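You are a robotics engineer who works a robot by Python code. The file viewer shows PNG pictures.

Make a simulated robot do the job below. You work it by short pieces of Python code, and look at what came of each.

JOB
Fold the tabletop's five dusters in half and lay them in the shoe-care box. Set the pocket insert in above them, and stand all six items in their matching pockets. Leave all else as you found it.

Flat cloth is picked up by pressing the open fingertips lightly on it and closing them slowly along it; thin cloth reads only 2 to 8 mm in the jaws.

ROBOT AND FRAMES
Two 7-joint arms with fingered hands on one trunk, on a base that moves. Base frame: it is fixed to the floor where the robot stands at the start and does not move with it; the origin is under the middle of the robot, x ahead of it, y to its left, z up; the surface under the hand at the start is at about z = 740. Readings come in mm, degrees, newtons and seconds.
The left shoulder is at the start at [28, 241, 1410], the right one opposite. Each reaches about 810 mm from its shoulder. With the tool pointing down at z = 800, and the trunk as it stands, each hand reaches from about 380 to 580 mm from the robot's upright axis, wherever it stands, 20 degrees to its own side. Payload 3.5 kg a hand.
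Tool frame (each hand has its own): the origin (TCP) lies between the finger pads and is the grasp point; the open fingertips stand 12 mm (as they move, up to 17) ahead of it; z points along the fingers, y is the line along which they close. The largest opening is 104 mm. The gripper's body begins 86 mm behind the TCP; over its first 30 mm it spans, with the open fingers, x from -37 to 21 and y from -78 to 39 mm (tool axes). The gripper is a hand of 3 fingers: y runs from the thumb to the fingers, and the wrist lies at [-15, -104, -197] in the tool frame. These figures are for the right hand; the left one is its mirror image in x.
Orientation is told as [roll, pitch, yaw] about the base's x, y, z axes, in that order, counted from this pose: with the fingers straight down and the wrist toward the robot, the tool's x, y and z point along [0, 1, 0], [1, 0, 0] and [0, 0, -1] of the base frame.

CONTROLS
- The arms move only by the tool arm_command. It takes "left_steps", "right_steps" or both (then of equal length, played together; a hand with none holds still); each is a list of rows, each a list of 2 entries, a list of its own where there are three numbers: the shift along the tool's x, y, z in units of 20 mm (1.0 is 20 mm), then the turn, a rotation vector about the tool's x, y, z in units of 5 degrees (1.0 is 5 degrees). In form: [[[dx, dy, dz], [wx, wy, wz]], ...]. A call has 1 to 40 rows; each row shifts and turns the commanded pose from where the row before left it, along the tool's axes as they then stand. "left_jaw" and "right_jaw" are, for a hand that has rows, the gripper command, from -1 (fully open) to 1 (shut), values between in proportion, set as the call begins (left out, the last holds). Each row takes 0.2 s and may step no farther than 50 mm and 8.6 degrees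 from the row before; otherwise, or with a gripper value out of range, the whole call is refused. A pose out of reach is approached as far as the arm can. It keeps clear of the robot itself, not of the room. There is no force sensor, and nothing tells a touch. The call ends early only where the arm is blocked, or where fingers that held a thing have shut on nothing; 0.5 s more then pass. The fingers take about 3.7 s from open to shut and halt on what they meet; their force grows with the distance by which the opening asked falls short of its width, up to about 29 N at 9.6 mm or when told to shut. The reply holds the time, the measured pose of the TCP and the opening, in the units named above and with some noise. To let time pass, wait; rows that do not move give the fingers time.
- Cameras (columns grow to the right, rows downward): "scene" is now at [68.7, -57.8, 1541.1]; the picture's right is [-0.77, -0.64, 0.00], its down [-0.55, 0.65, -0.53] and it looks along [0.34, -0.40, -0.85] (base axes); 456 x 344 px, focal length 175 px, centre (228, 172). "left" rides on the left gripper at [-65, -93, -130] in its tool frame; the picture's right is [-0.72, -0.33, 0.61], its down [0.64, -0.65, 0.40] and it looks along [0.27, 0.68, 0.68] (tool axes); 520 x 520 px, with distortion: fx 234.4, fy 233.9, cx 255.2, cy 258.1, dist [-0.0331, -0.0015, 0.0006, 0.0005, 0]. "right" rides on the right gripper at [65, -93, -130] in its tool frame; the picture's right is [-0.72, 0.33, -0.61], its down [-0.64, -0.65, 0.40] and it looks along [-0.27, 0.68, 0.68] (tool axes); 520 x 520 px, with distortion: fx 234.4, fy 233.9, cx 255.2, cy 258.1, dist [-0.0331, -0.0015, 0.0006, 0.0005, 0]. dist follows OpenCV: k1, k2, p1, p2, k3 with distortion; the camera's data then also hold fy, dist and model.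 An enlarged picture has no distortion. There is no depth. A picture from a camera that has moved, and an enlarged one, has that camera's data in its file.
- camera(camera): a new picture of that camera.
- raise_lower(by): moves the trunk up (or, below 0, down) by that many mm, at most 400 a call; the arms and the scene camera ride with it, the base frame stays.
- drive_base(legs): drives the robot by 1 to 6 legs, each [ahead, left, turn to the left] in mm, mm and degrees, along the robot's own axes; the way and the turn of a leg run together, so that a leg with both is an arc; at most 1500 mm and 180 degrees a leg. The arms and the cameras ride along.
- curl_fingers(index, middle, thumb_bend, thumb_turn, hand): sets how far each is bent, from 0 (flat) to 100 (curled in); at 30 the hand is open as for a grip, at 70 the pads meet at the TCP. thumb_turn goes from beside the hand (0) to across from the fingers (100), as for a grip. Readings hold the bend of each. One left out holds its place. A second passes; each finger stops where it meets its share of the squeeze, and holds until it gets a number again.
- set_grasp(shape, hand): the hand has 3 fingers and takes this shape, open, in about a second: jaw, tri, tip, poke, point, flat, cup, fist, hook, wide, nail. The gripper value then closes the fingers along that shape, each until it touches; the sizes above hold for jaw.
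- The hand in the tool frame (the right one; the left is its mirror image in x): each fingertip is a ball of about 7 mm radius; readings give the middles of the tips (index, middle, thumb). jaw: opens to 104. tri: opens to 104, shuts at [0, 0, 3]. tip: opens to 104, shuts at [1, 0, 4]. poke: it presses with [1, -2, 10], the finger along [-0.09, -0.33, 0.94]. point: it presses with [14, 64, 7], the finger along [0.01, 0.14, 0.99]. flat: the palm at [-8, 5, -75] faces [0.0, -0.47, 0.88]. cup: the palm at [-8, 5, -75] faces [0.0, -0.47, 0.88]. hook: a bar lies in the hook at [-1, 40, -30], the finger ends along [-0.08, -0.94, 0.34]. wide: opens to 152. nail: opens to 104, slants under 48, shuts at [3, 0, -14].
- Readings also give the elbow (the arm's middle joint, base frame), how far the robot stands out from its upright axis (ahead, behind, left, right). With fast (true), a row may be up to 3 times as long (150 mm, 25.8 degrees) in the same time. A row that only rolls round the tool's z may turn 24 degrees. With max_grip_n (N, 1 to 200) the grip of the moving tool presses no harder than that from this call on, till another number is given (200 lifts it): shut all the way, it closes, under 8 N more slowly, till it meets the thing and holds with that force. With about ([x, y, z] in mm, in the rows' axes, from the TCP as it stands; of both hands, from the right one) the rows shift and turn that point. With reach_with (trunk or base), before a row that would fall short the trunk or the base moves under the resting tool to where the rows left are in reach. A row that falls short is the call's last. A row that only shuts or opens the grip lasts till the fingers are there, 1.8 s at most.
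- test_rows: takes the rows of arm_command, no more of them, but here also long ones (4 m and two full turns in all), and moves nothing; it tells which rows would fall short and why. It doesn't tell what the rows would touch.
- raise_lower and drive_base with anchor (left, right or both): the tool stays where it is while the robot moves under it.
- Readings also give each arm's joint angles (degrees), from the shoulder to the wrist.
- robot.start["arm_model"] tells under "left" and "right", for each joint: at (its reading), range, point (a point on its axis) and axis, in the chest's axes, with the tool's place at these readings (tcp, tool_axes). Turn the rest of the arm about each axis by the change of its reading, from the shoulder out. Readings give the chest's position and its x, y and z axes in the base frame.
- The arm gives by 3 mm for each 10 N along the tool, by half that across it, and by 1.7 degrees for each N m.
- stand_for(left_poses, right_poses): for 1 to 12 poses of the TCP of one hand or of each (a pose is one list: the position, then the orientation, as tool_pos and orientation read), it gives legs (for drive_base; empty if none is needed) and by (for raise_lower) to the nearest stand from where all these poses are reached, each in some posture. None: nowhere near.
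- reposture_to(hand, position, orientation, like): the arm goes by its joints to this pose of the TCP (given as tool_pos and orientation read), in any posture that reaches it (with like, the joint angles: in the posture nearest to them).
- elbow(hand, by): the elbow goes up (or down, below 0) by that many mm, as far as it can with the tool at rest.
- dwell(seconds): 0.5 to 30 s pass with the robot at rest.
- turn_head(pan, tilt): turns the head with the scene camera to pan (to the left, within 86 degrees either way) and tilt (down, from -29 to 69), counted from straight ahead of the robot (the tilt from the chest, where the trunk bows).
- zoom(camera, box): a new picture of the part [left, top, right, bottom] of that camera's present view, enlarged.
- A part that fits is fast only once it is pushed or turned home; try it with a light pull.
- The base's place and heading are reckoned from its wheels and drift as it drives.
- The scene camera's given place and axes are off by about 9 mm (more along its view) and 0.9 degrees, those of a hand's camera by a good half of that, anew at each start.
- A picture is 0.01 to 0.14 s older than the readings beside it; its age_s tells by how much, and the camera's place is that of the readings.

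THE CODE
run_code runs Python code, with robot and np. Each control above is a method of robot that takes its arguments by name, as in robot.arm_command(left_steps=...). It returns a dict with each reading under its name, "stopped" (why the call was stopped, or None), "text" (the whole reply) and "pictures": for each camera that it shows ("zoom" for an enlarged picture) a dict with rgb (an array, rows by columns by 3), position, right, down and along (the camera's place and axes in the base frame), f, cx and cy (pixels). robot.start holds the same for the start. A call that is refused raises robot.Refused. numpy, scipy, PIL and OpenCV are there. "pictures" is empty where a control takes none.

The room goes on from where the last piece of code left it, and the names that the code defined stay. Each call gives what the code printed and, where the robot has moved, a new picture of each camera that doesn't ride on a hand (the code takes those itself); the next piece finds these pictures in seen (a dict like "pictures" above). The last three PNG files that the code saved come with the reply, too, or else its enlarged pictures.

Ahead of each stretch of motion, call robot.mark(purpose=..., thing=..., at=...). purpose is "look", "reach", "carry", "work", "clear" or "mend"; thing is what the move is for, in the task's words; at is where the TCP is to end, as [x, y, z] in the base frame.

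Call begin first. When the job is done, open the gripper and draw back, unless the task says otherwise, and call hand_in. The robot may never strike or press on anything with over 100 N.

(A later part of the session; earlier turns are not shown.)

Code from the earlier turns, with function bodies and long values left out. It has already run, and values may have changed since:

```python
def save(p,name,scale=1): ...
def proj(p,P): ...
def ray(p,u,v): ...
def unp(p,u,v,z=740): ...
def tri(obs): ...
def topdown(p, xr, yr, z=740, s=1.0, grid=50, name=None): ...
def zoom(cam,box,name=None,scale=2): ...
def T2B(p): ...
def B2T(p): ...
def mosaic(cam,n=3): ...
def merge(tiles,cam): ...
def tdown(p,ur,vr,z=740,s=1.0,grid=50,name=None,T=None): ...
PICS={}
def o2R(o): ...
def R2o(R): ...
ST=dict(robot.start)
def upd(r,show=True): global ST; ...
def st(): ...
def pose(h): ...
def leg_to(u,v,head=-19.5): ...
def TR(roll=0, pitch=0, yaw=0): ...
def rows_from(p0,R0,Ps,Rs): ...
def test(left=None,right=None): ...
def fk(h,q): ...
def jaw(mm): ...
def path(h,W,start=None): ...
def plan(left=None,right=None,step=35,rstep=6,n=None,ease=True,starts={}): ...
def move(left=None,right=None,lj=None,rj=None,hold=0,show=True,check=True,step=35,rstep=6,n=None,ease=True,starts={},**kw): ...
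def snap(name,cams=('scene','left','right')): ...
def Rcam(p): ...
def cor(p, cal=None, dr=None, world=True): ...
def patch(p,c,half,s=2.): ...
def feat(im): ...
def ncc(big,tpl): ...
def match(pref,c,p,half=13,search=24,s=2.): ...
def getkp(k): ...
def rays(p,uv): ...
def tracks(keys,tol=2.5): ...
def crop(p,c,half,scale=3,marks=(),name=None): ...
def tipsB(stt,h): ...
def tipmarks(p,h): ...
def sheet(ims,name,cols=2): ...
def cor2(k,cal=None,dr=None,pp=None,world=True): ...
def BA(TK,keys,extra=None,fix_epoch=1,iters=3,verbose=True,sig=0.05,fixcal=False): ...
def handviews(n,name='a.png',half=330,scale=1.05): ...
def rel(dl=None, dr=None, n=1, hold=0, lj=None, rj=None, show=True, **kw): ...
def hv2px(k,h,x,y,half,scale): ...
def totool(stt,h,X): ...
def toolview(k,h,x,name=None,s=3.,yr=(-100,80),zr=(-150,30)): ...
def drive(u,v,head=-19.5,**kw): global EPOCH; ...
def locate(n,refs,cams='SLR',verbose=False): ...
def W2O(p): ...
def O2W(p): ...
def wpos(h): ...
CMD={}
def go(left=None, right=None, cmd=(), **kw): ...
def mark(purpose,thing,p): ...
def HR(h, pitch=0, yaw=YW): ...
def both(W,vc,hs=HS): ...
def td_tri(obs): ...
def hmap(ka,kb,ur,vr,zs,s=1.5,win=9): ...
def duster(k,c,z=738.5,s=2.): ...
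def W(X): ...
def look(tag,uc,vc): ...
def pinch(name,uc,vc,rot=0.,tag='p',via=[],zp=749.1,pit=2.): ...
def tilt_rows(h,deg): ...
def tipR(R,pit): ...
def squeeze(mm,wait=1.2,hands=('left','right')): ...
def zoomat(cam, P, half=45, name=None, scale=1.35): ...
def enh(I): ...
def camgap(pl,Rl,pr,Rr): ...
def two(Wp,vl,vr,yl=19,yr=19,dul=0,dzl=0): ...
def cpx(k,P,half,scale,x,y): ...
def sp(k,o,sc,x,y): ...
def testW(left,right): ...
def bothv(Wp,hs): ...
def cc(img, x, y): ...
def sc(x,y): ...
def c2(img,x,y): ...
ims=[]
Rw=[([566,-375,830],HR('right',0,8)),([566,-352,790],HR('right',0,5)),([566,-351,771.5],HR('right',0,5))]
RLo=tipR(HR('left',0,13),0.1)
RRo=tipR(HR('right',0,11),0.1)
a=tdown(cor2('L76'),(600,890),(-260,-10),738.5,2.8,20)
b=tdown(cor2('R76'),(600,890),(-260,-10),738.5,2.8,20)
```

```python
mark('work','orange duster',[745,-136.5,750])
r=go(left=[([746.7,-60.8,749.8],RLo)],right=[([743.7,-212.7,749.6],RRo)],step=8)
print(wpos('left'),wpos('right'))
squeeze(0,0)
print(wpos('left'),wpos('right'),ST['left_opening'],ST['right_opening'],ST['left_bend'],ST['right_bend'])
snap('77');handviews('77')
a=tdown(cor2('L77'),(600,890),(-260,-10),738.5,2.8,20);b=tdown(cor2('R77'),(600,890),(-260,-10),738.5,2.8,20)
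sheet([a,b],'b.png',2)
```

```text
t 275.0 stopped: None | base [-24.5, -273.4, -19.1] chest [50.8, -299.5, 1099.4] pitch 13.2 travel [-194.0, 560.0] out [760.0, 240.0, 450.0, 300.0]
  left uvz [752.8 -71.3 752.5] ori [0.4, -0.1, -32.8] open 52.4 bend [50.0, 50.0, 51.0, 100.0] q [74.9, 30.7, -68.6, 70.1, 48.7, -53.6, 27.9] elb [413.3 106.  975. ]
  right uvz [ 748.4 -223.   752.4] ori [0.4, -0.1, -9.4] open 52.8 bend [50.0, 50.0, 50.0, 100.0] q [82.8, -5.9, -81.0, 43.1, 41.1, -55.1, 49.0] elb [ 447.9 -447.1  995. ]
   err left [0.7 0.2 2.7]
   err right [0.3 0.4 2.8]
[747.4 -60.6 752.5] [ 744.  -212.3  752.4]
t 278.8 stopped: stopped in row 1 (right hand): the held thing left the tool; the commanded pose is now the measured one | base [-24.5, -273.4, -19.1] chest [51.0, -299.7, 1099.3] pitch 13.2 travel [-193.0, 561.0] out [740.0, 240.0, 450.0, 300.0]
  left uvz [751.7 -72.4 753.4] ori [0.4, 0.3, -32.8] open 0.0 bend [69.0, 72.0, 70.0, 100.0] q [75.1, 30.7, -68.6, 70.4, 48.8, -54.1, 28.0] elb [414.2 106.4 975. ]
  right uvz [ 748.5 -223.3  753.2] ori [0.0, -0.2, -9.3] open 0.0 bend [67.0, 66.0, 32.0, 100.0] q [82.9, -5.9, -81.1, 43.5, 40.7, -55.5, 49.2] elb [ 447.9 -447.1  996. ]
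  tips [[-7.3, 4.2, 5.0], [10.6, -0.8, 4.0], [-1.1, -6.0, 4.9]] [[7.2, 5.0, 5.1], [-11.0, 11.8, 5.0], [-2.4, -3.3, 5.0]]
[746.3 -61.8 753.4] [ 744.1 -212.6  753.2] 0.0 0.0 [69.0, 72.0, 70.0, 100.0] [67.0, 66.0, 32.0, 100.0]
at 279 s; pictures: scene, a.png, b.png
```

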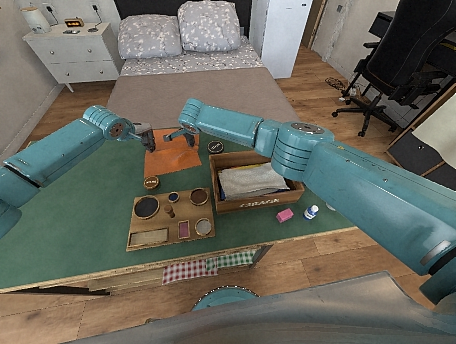

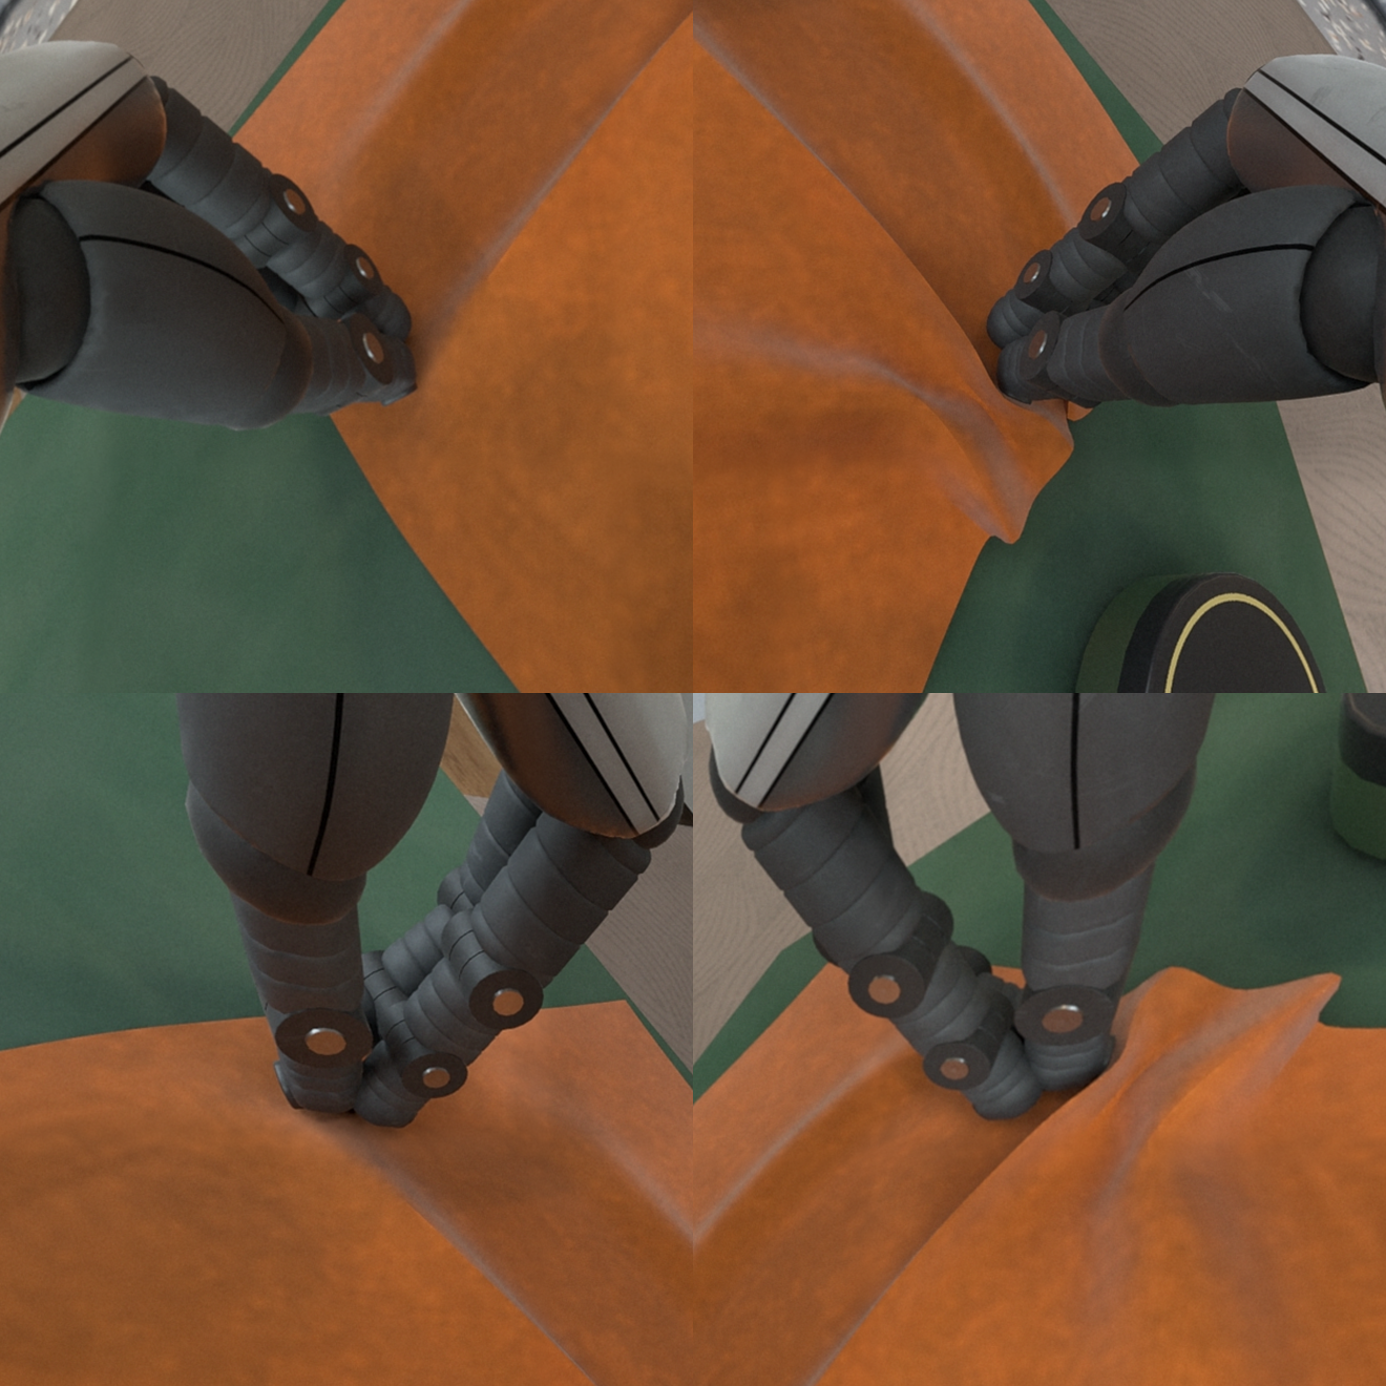

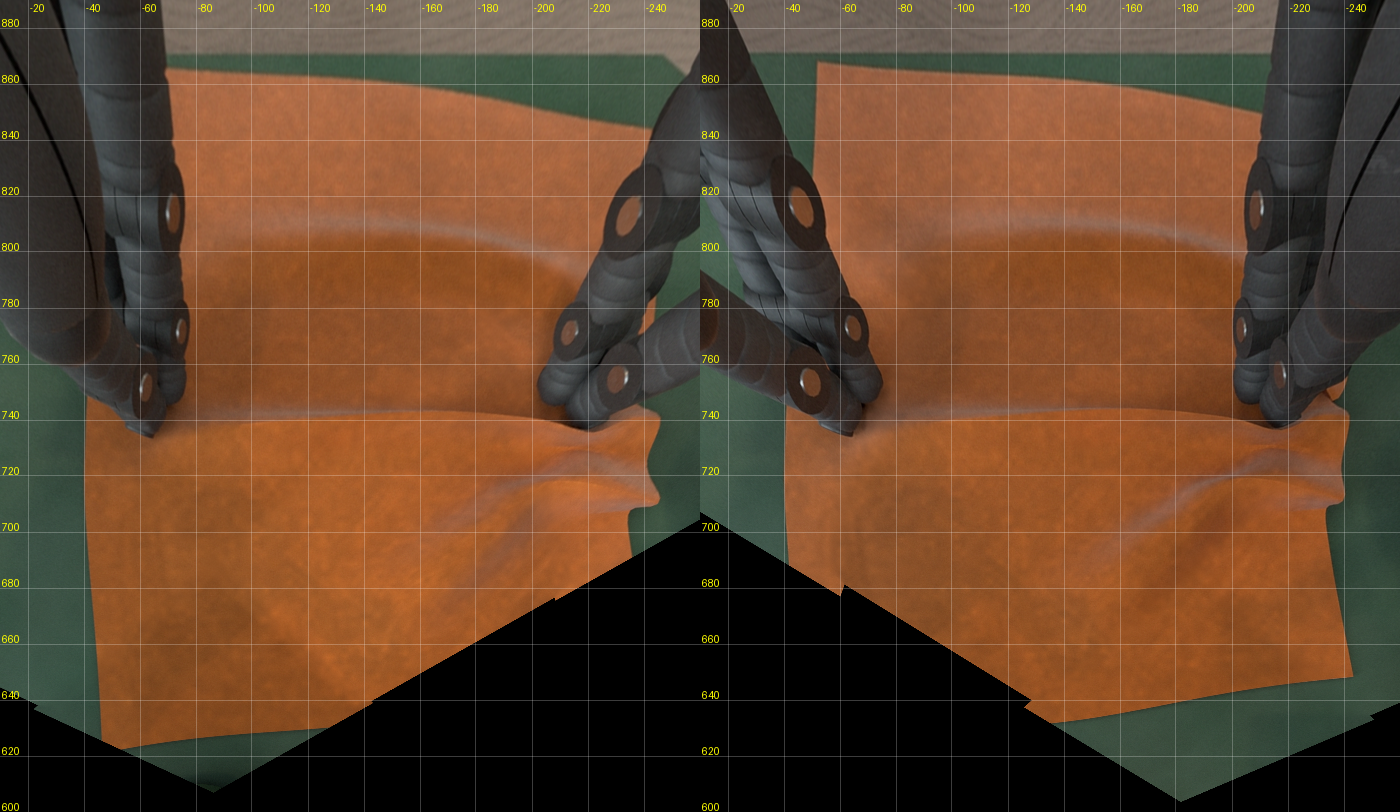

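```python
mark('mend','orange duster',[745,-136.5,775])
for h in('left','right'): CMD[h]=pose(h)
r=go(left=[([746.5,-62,768],HR('left',0,13))],right=[([745,-212.6,776],HR('right',0,11))],step=10)
r=go(left=[([746.5,-64,768],HR('left',0,13))],right=[([740,-213,777],HR('right',0,11))],cmd=('left','right'),lj=jaw(54),rj=jaw(54),hold=6)
print(wpos('left'),wpos('right'),ST['left_opening'],ST['right_opening'],ST['left_bend'],ST['right_bend'])
snap('78');handviews('78')
a=tdown(cor2('L78'),(600,890),(-260,-10),738.5,2.8,20);b=tdown(cor2('R78'),(600,890),(-260,-10),738.5,2.8,20)
sheet([a,b],'b.png',2)
```

```text
t 280.3 stopped: None | base [-24.5, -273.4, -19.1] chest [51.4, -299.7, 1099.3] pitch 13.2 travel [-193.0, 561.0] out [730.0, 240.0, 450.0, 300.0]
  left uvz [752.4 -71.8 766.3] ori [-0.1, -0.3, -32.8] open 0.0 bend [69.0, 71.0, 70.0, 100.0] q [75.7, 31.6, -67.9, 72.1, 49.3, -55.1, 28.2] elb [413.9 110.4 979. ]
  right uvz [ 748.6 -222.9  774.4] ori [-0.1, -0.1, -8.9] open 0.0 bend [72.0, 69.0, 70.0, 100.0] q [86.4, -4.4, -84.3, 46.8, 45.0, -57.1, 50.4] elb [ 454.7 -454.3 1011. ]
   err left [ 0.5  0.9 -1.7]
   err right [-0.7  0.4 -1.6]
t 282.1 stopped: None | base [-24.5, -273.4, -19.1] chest [51.4, -299.7, 1099.3] pitch 13.2 travel [-193.0, 561.0] out [760.0, 240.0, 450.0, 300.0]
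  left uvz [752.5 -74.2 766.1] ori [0.0, -0.3, -32.8] open 54.0 bend [49.0, 49.0, 50.0, 100.0] q [75.7, 31.3, -67.9, 72.0, 49.1, -55.3, 28.5] elb [414.5 108.6 979. ]
  right uvz [ 743.5 -223.4  775.2] ori [0.0, 0.0, -8.9] open 54.4 bend [49.0, 50.0, 49.0, 100.0] q [86.2, -3.1, -84.4, 49.8, 44.3, -58.2, 52.0] elb [ 455.2 -461.5 1010. ]
   err left [ 0.6  0.5 -1.9]
   err right [-0.8  0.2 -1.8]
[747.1 -63.5 766.1] [ 739.2 -212.8  775.2] 54.0 54.4 [49.0, 49.0, 50.0, 100.0] [49.0, 50.0, 49.0, 100.0]
at 282 s; pictures: scene, a.png, b.png
```

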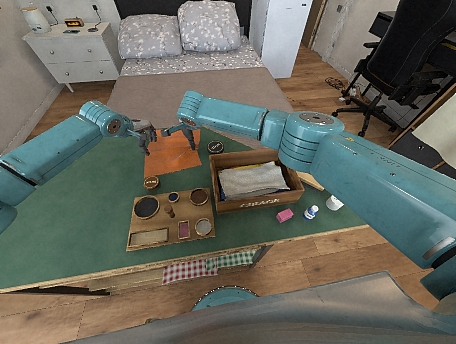

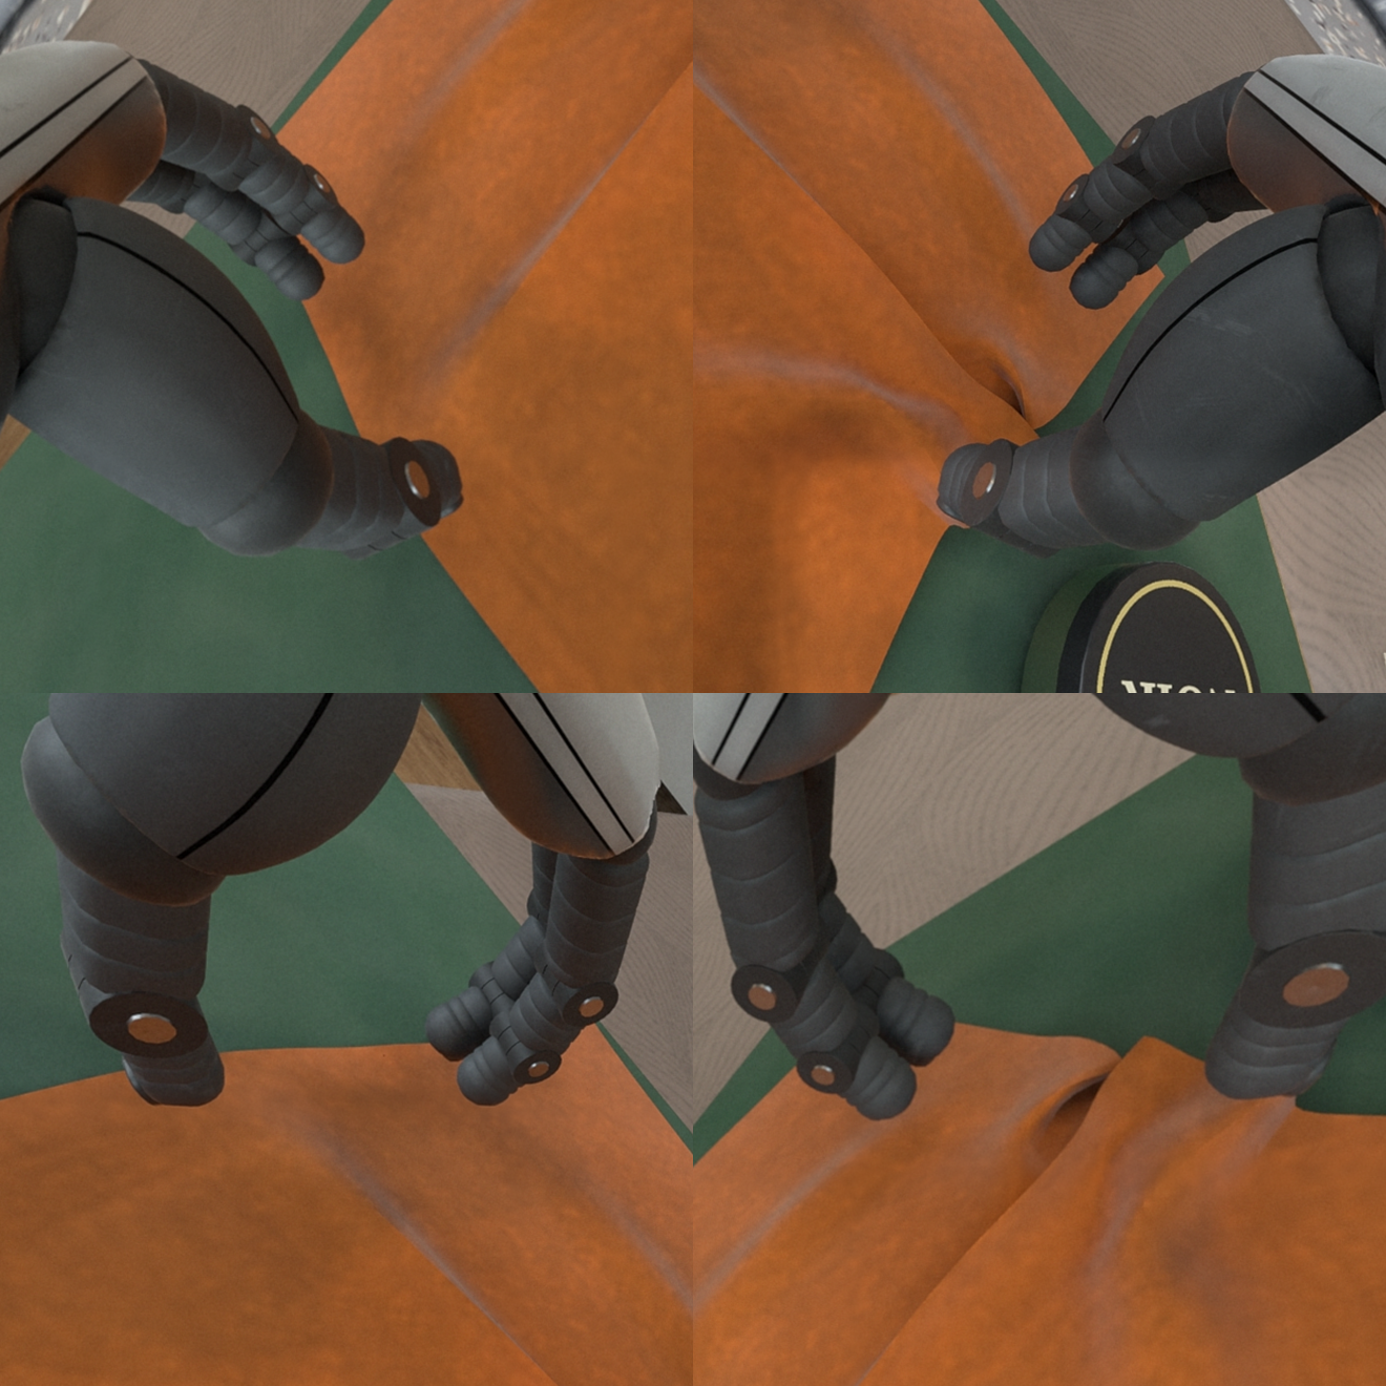

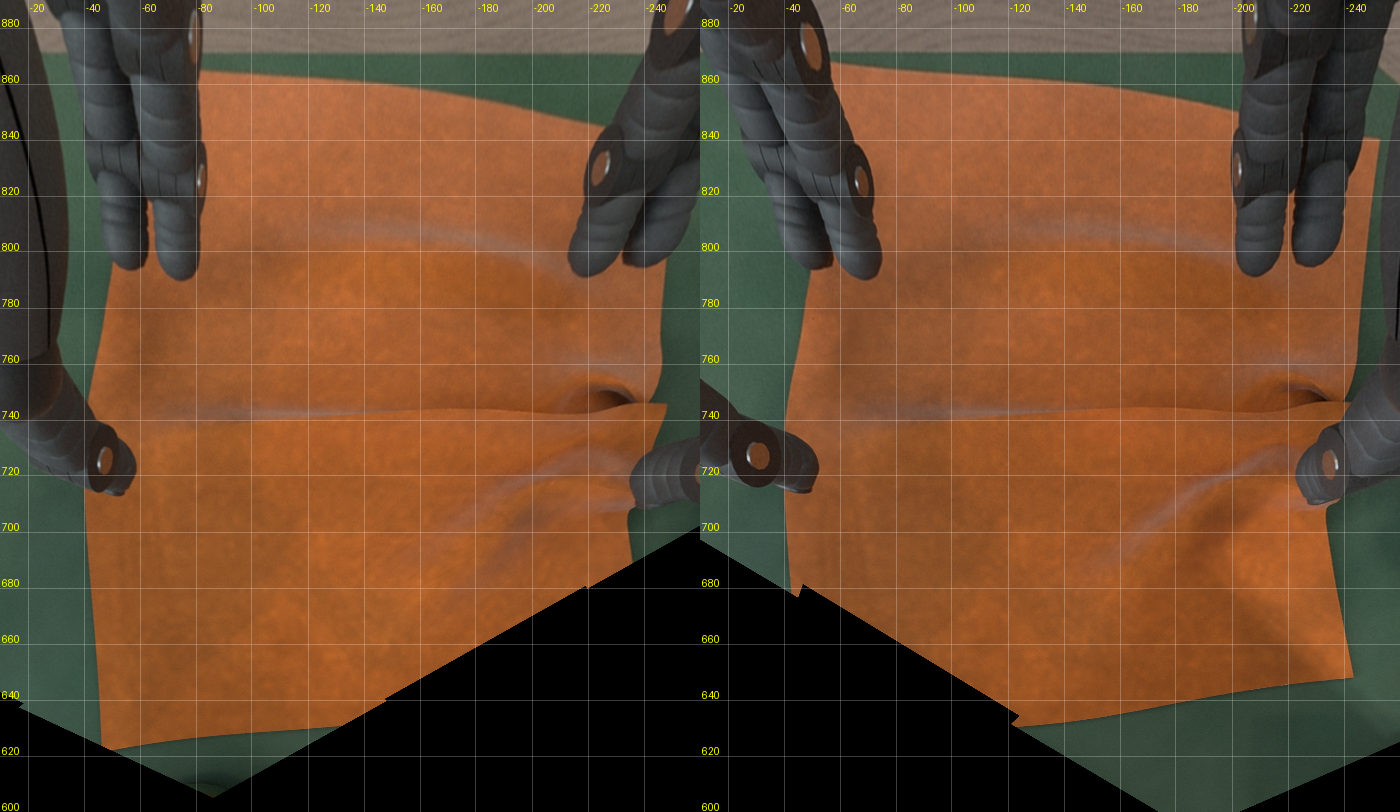

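```python
zs=np.arange(734,765,0.5)
Hm,Cm=hmap('L78','R78',(660,860),(-250,-30),zs,s=3,win=5)
vs=list(range(-50,-245,-12))
print('     ',' '.join('%6d'%v for v in vs))
for u in list(range(840,780,-10))+list(range(780,680,-4)):
    r=int((860-u)*3)
    print(u,' ',' '.join(('%6.1f'%Hm[r,int((-30-v)*3)]) if Cm[r,int((-30-v)*3)]>0.45 else '     .' for v in vs))
q=cor2('L78');c=proj(q,T2B([735,-215,742]))[0];a,_=crop(PICS['L78'],c,200,1.7)
q=cor2('R78');c=proj(q,T2B([735,-215,742]))[0];b,_=crop(PICS['R78'],c,200,1.7)
sheet([a,b],'a.png')
```

```text
-50    -62    -74    -86    -98   -110   -122   -134   -146   -158   -170   -182   -194   -206   -218   -230   -242
840        .      .      .  738.0  758.5  759.0  739.0  758.5  758.5  761.5  739.5  740.5  761.5      .      .      .      .
830    754.0      .      .  735.5  738.0  764.5  763.5  738.0  738.5  738.0  739.5  739.5      .      .      .  738.5      .
820    751.0      .      .      .  737.5  737.5  739.0  739.0  739.5  739.0  739.0  737.5  740.0      .  744.0  735.0      .
810        .  746.5      .      .  742.5  740.5  738.5  740.5  740.0  762.0      .  738.0      .      .      .  736.5  764.5
800        .      .      .  736.5  740.5  739.0      .  756.0  741.5  741.5  743.0      .      .      .      .      .  743.0
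790    739.5  760.5  736.0  739.5  738.0  738.5  741.0  737.5  739.5  738.0  744.5  743.0      .      .      .  742.0  739.0
780    739.0  762.0  739.0  756.5  739.5  738.5  737.0  738.0  740.0      .  737.0  737.5  741.5  748.5  740.5  739.0  739.5
776    739.5  764.0  756.0  756.5  739.5  740.0  738.0  738.5  737.5  736.5  736.5  738.5  738.5  739.5  757.0      .  740.0
772    739.5  738.0  737.5  758.0  736.5  739.5  739.5  738.5  737.5  739.0  736.0      .  764.5  740.5  761.0      .  740.0
768    739.0  741.0  740.5      .  738.5  740.0  738.5  738.0  738.5  736.0  738.5  737.5  737.5  762.0  764.5      .  740.5
764    739.0  739.5      .  735.5  737.5  738.0  738.5  740.0  739.0  736.5  736.5  738.0  739.5  740.0      .  741.0  741.5
760    739.0  738.5  738.5  738.5  739.5  736.5  741.0  736.5  739.0  738.5  738.5  737.5  738.0  740.5  737.5      .  743.0
756    738.5  742.5  738.5  739.5  740.0  737.5  738.5  738.0  739.0  739.5  739.5  738.5  739.0  742.5  742.5  736.0  744.0
752    741.5  738.5  736.0  739.0  735.5  738.5  739.0  740.5  739.0  738.0  739.0  738.5  740.5  746.5  743.5  734.0  744.5
748    740.0  739.5  739.5  739.0  738.5  739.5  740.0  738.0  738.0  739.5  738.5  735.0  734.0      .  748.5  745.5  744.5
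744    740.0  739.5  739.0      .  740.0  736.5  740.5  741.0  741.0  741.5  741.5  741.0  739.5  738.5  753.5  744.5  746.5
740        .  739.0  743.5      .  743.0  743.5  744.0  757.5  745.5  746.5  746.5  746.0  745.0  744.5  748.5  746.0      .
736        .  741.0  744.5  745.0  746.0  748.5  748.5  757.5  748.0  751.5  748.5  753.0  748.0  750.5  752.0  752.5      .
732        .  739.5  741.0  745.5  749.0  755.5  755.5  744.0  756.0  756.5  755.5  758.5  757.5  755.5  755.0  756.0      .
728        .  740.0  740.5  737.5  744.5  761.5  761.5  741.5  761.0  762.0  764.0  764.5  762.5  759.5  762.5  757.5      .
724        .      .      .  741.5  740.0  739.5  739.5  738.5  739.5  739.0  738.0  764.5  764.5  748.0      .      .  734.0
720        .  760.0  739.5  738.0  737.5  738.0  739.0  738.0  736.5  738.5  738.0      .  741.5  749.0      .      .      .
716    759.0  757.5  740.0  739.0  738.0  739.5  737.5  738.5  739.0  739.5  738.0  764.5  747.5  749.0  740.5      .      .
712    738.5  737.5  739.0  738.5  739.0  740.0  738.0  739.5  739.0  740.5  740.0  744.0  750.0  753.5  746.5  746.5      .
708    739.0  756.0  738.5  738.0  737.5  739.5  736.5  738.0  737.5  738.0  754.5  747.0      .  749.5      .  740.5      .
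704    739.0  738.0  738.0  738.0  738.0  738.0  738.0  738.5  738.5  740.0  741.5  747.0  747.5  739.0  740.5  740.0  738.0
700    738.0  737.5  738.0  738.0  739.0  738.5  738.0  738.0  740.0  741.0  746.0  749.5  749.0  740.5  738.0  739.5  739.0
696    739.0  739.5  736.5  738.5  738.5  738.5  739.0  739.0  740.5  741.0  741.5  749.0  741.5  739.0  738.5  739.5  739.0
692    737.5  738.0  738.0  738.0  737.5  736.0  738.0  739.5  741.5  743.0      .  748.0  742.0  738.5  739.0  739.0      .
688    738.5  738.5  738.0  735.5  739.0  738.0  737.5  740.0  741.0      .  748.5  745.0  740.5  738.5  739.5      .      .
684    740.5  737.0  739.0  737.0  738.0  738.0  737.0  740.0  741.5  734.0  746.0  746.5  740.0  738.0  740.0      .      .
at 282 s; pictures: a.png
```

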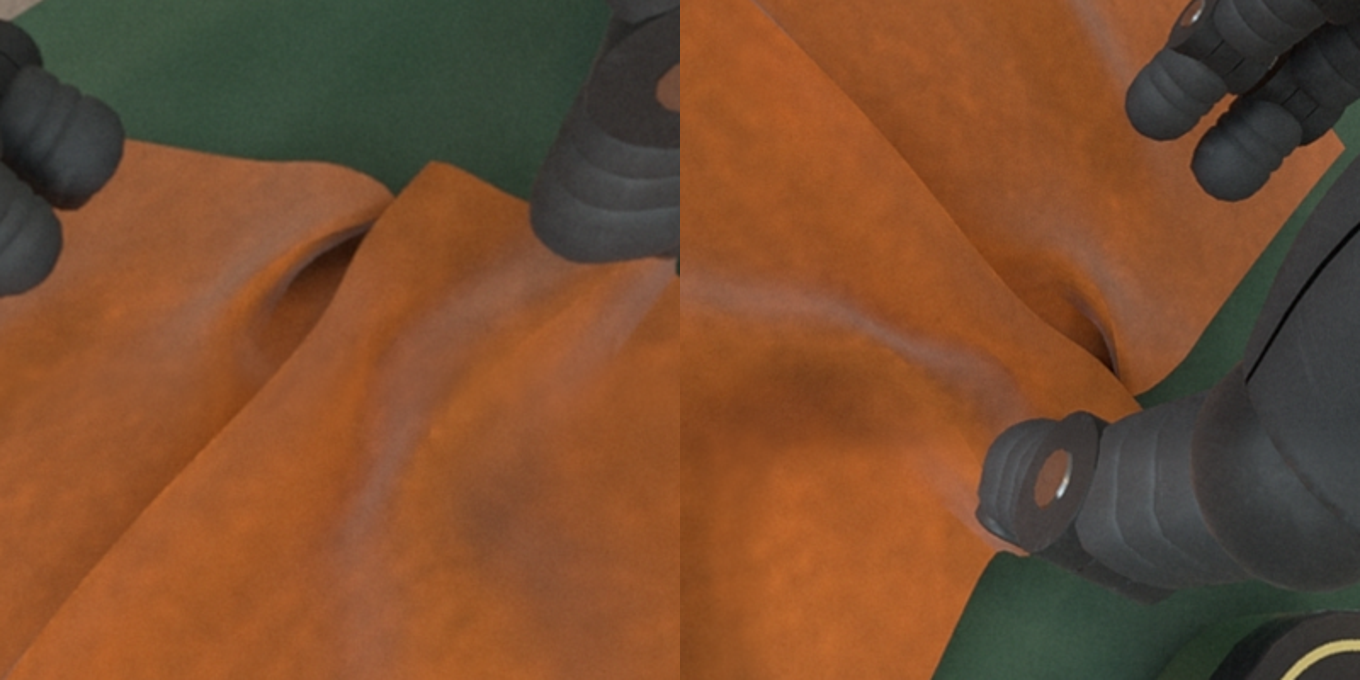

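```python
mark('mend','orange duster',[742,-139,751])
RLo=tipR(HR('left',0,12),0.1);RRo=tipR(HR('right',0,11),0.1)
r=go(left=[([743.5,-67,764],RLo)],right=[([740,-213,770],RRo)],lj=jaw(50),rj=jaw(25),step=6,hold=3)
print(ST['left_opening'],ST['right_opening'])
r=go(left=[([743.5,-67,751.0],RLo)],right=[([740,-213,751.0],RRo)],step=7)
print(wpos('left'),wpos('right'),ST['left_fingertips'],ST['right_fingertips'])
snap('79',('left','right'));handviews('79')
```

```text
t 283.3 stopped: None | base [-24.5, -273.4, -19.1] chest [51.4, -299.7, 1099.3] pitch 13.2 travel [-193.0, 561.0] out [750.0, 240.0, 450.0, 300.0]
  left uvz [749.2 -77.7 763.8] ori [-0.1, 0.3, -32.3] open 50.4 bend [51.0, 51.0, 51.0, 100.0] q [75.5, 31.0, -68.0, 72.6, 48.4, -56.1, 29.8] elb [413.9 107.3 978. ]
  right uvz [ 744.5 -223.5  770.2] ori [0.0, -0.1, -8.9] open 25.2 bend [64.0, 62.0, 61.0, 100.0] q [85.8, -3.5, -84.5, 48.6, 44.2, -57.4, 51.6] elb [ 454.2 -458.7 1008. ]
   err left [ 0.3 -0.  -0.2]
   err right [0.2 0.1 0.2]
50.4 25.2
t 284.6 stopped: None | base [-24.5, -273.4, -19.1] chest [50.9, -299.6, 1099.5] pitch 13.2 travel [-193.0, 561.0] out [750.0, 240.0, 440.0, 300.0]
  left uvz [748.9 -78.  752.7] ori [0.0, 0.1, -31.9] open 50.4 bend [51.0, 51.0, 51.0, 100.0] q [74.4, 30.5, -68.2, 71.6, 47.1, -54.8, 30.4] elb [412.7 104.8 972. ]
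  right uvz [ 744.5 -223.3  752.6] ori [0.2, 0.3, -8.8] open 24.0 bend [60.0, 60.0, 61.0, 100.0] q [84.1, -5.0, -84.5, 44.9, 43.9, -55.0, 50.4] elb [ 450.6 -451.5 1000. ]
   err left [ 0.  -0.3  1.7]
   err right [0.2 0.4 1.6]
[743.5 -67.3 752.7] [ 740.2 -212.6  752.6] [[-7.1, 31.4, 3.9], [10.4, 32.0, 3.5], [0.1, -32.8, 2.9]] [[6.2, 18.8, 3.8], [-11.2, 19.8, 4.3], [0.3, -19.5, 3.0]]
at 285 s; pictures: scene, a.png
```

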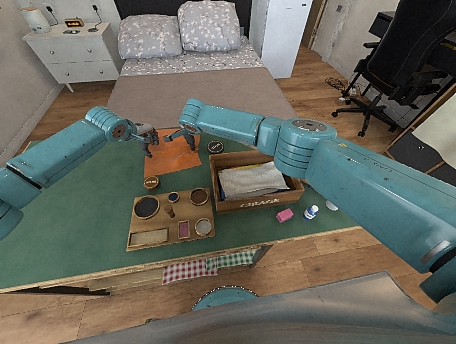

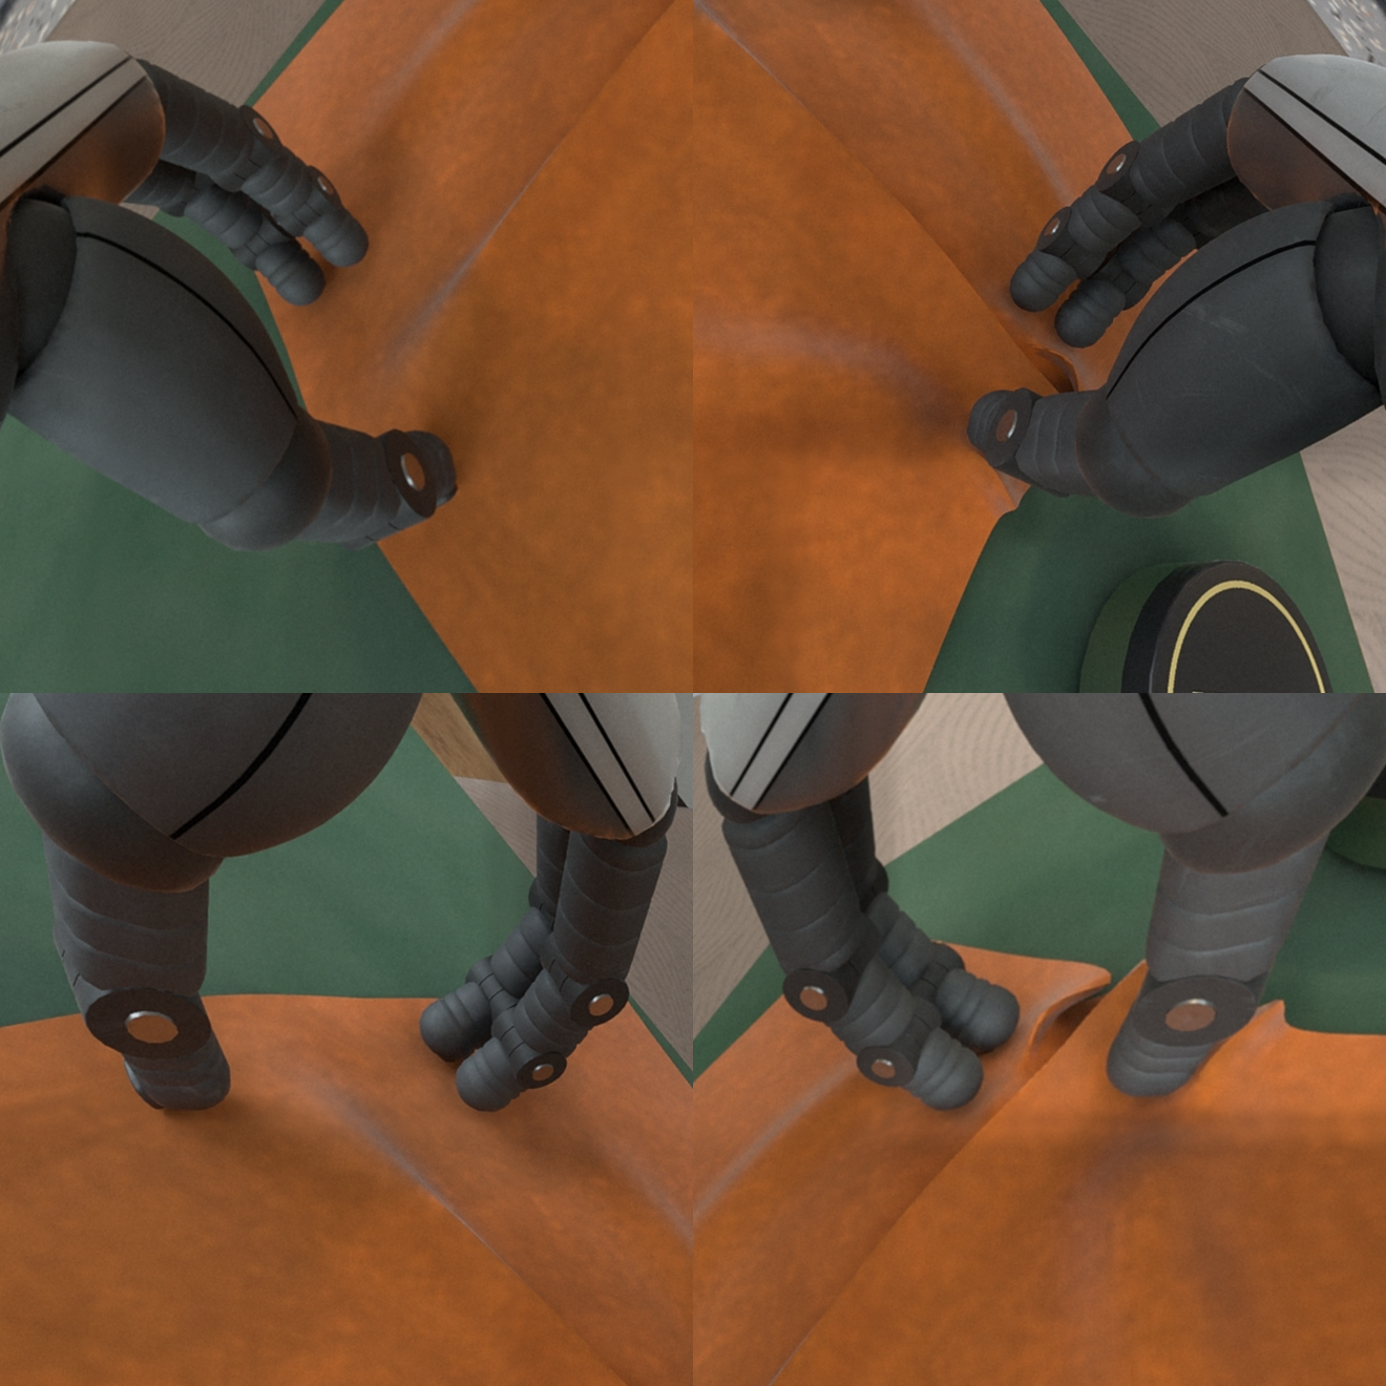

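```python
r=rel([0,0,-0.1],[0,0,-0.1],lj=1,rj=1,max_grip_n=7)
print(wpos('left'),wpos('right'),ST['left_opening'],ST['right_opening'],ST['left_bend'],ST['right_bend'])
snap('80');handviews('80')
a=tdown(cor2('L80'),(600,890),(-260,-10),738.5,2.8,20);b=tdown(cor2('R80'),(600,890),(-260,-10),738.5,2.8,20)
sheet([a,b],'b.png',2)
```

```text
t 287.9 stopped: None | base [-24.5, -273.4, -19.1] chest [50.9, -299.7, 1099.4] pitch 13.2 travel [-193.0, 561.0] out [730.0, 240.0, 450.0, 300.0]
  left uvz [748.4 -77.7 752.6] ori [-0.1, 0.2, -31.8] open 0.0 bend [71.0, 72.0, 65.0, 100.0] q [74.4, 30.5, -68.2, 71.6, 47.3, -54.9, 30.4] elb [412.7 104.8 972. ]
  right uvz [ 744.8 -223.4  753. ] ori [0.1, 0.2, -8.8] open 1.2 bend [67.0, 68.0, 70.0, 100.0] q [84.1, -5.0, -84.5, 44.9, 43.8, -55.0, 50.4] elb [ 450.6 -451.5 1000. ]
  tips [[-6.7, -1.3, 2.4], [10.9, -0.5, 1.6], [-0.1, -13.7, 3.2]] [[6.0, 10.8, 4.5], [-9.8, 9.8, 3.7], [-2.1, -3.8, 3.3]]
[743.  -67.1 752.6] [ 740.5 -212.8  753. ] 0.0 1.2 [71.0, 72.0, 65.0, 100.0] [67.0, 68.0, 70.0, 100.0]
at 288 s; pictures: scene, a.png, b.png
```

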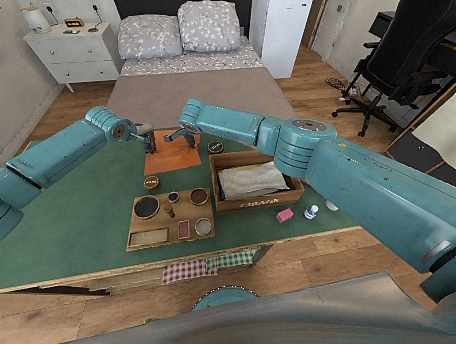

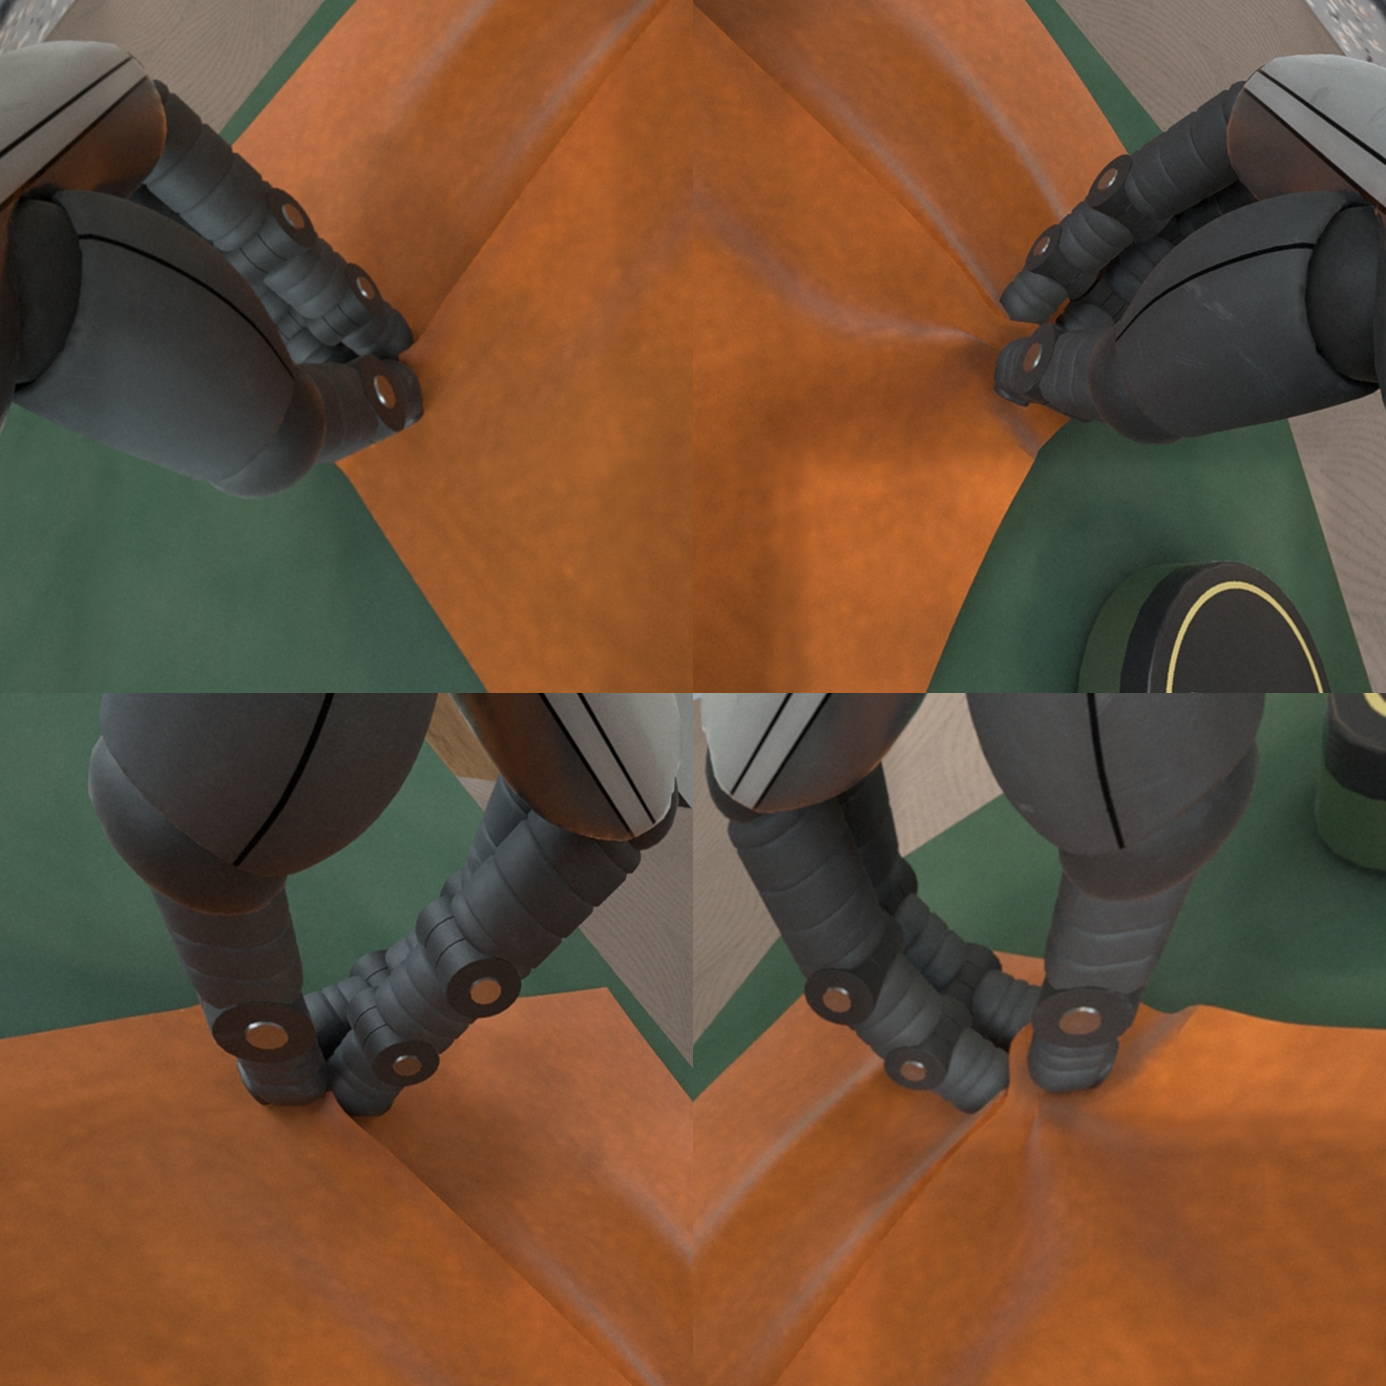

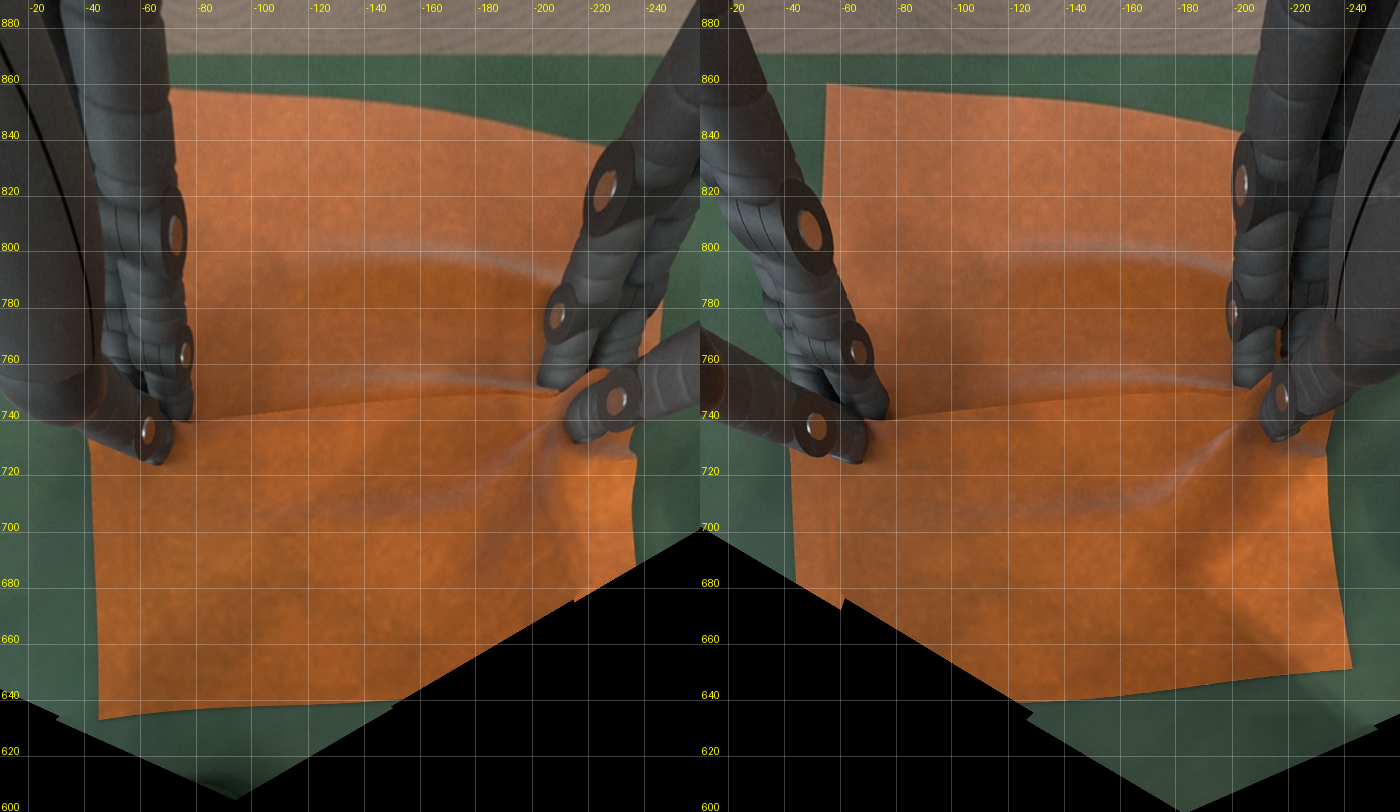

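```python
r=go(left=[([745,-67.5,775],HR('left',0,12))],right=[([740,-213,775],HR('right',0,11))],cmd=('left','right'),step=6)
print(wpos('left'),wpos('right'),ST['left_opening'],ST['right_opening'],ST['left_fingertips'],ST['right_fingertips'])
snap('81');handviews('81')
a=tdown(cor2('L81'),(600,890),(-260,-10),738.5,2.8,20);b=tdown(cor2('R81'),(600,890),(-260,-10),738.5,2.8,20)
sheet([a,b],'b.png',2)
```

```text
t 289.8 stopped: None | base [-24.5, -273.4, -19.1] chest [51.4, -299.7, 1099.3] pitch 13.2 travel [-193.0, 561.0] out [730.0, 240.0, 450.0, 300.0]
  left uvz [749.8 -78.1 775.4] ori [-0.1, 0.2, -31.8] open 0.0 bend [71.0, 72.0, 66.0, 100.0] q [76.2, 31.2, -67.2, 73.6, 48.3, -57.9, 30.3] elb [415.5 108.9 981. ]
  right uvz [ 744.4 -223.7  774.8] ori [0.2, 0.4, -8.9] open 0.8 bend [67.0, 68.0, 70.0, 100.0] q [85.9, -3.5, -83.2, 48.7, 44.4, -58.3, 50.6] elb [ 454.5 -459.6 1009. ]
   err left [-0.6  0.1  0.4]
   err right [ 0.  -0.  -0.2]
[744.4 -67.4 775.4] [ 740.  -213.   774.8] 0.0 0.8 [[-6.7, -1.3, 2.4], [10.8, -1.9, 2.8], [0.1, -12.8, 2.6]] [[6.0, 10.8, 4.5], [-9.8, 9.8, 3.7], [0.7, -4.2, 2.5]]
at 290 s; pictures: scene, a.png, b.png
```

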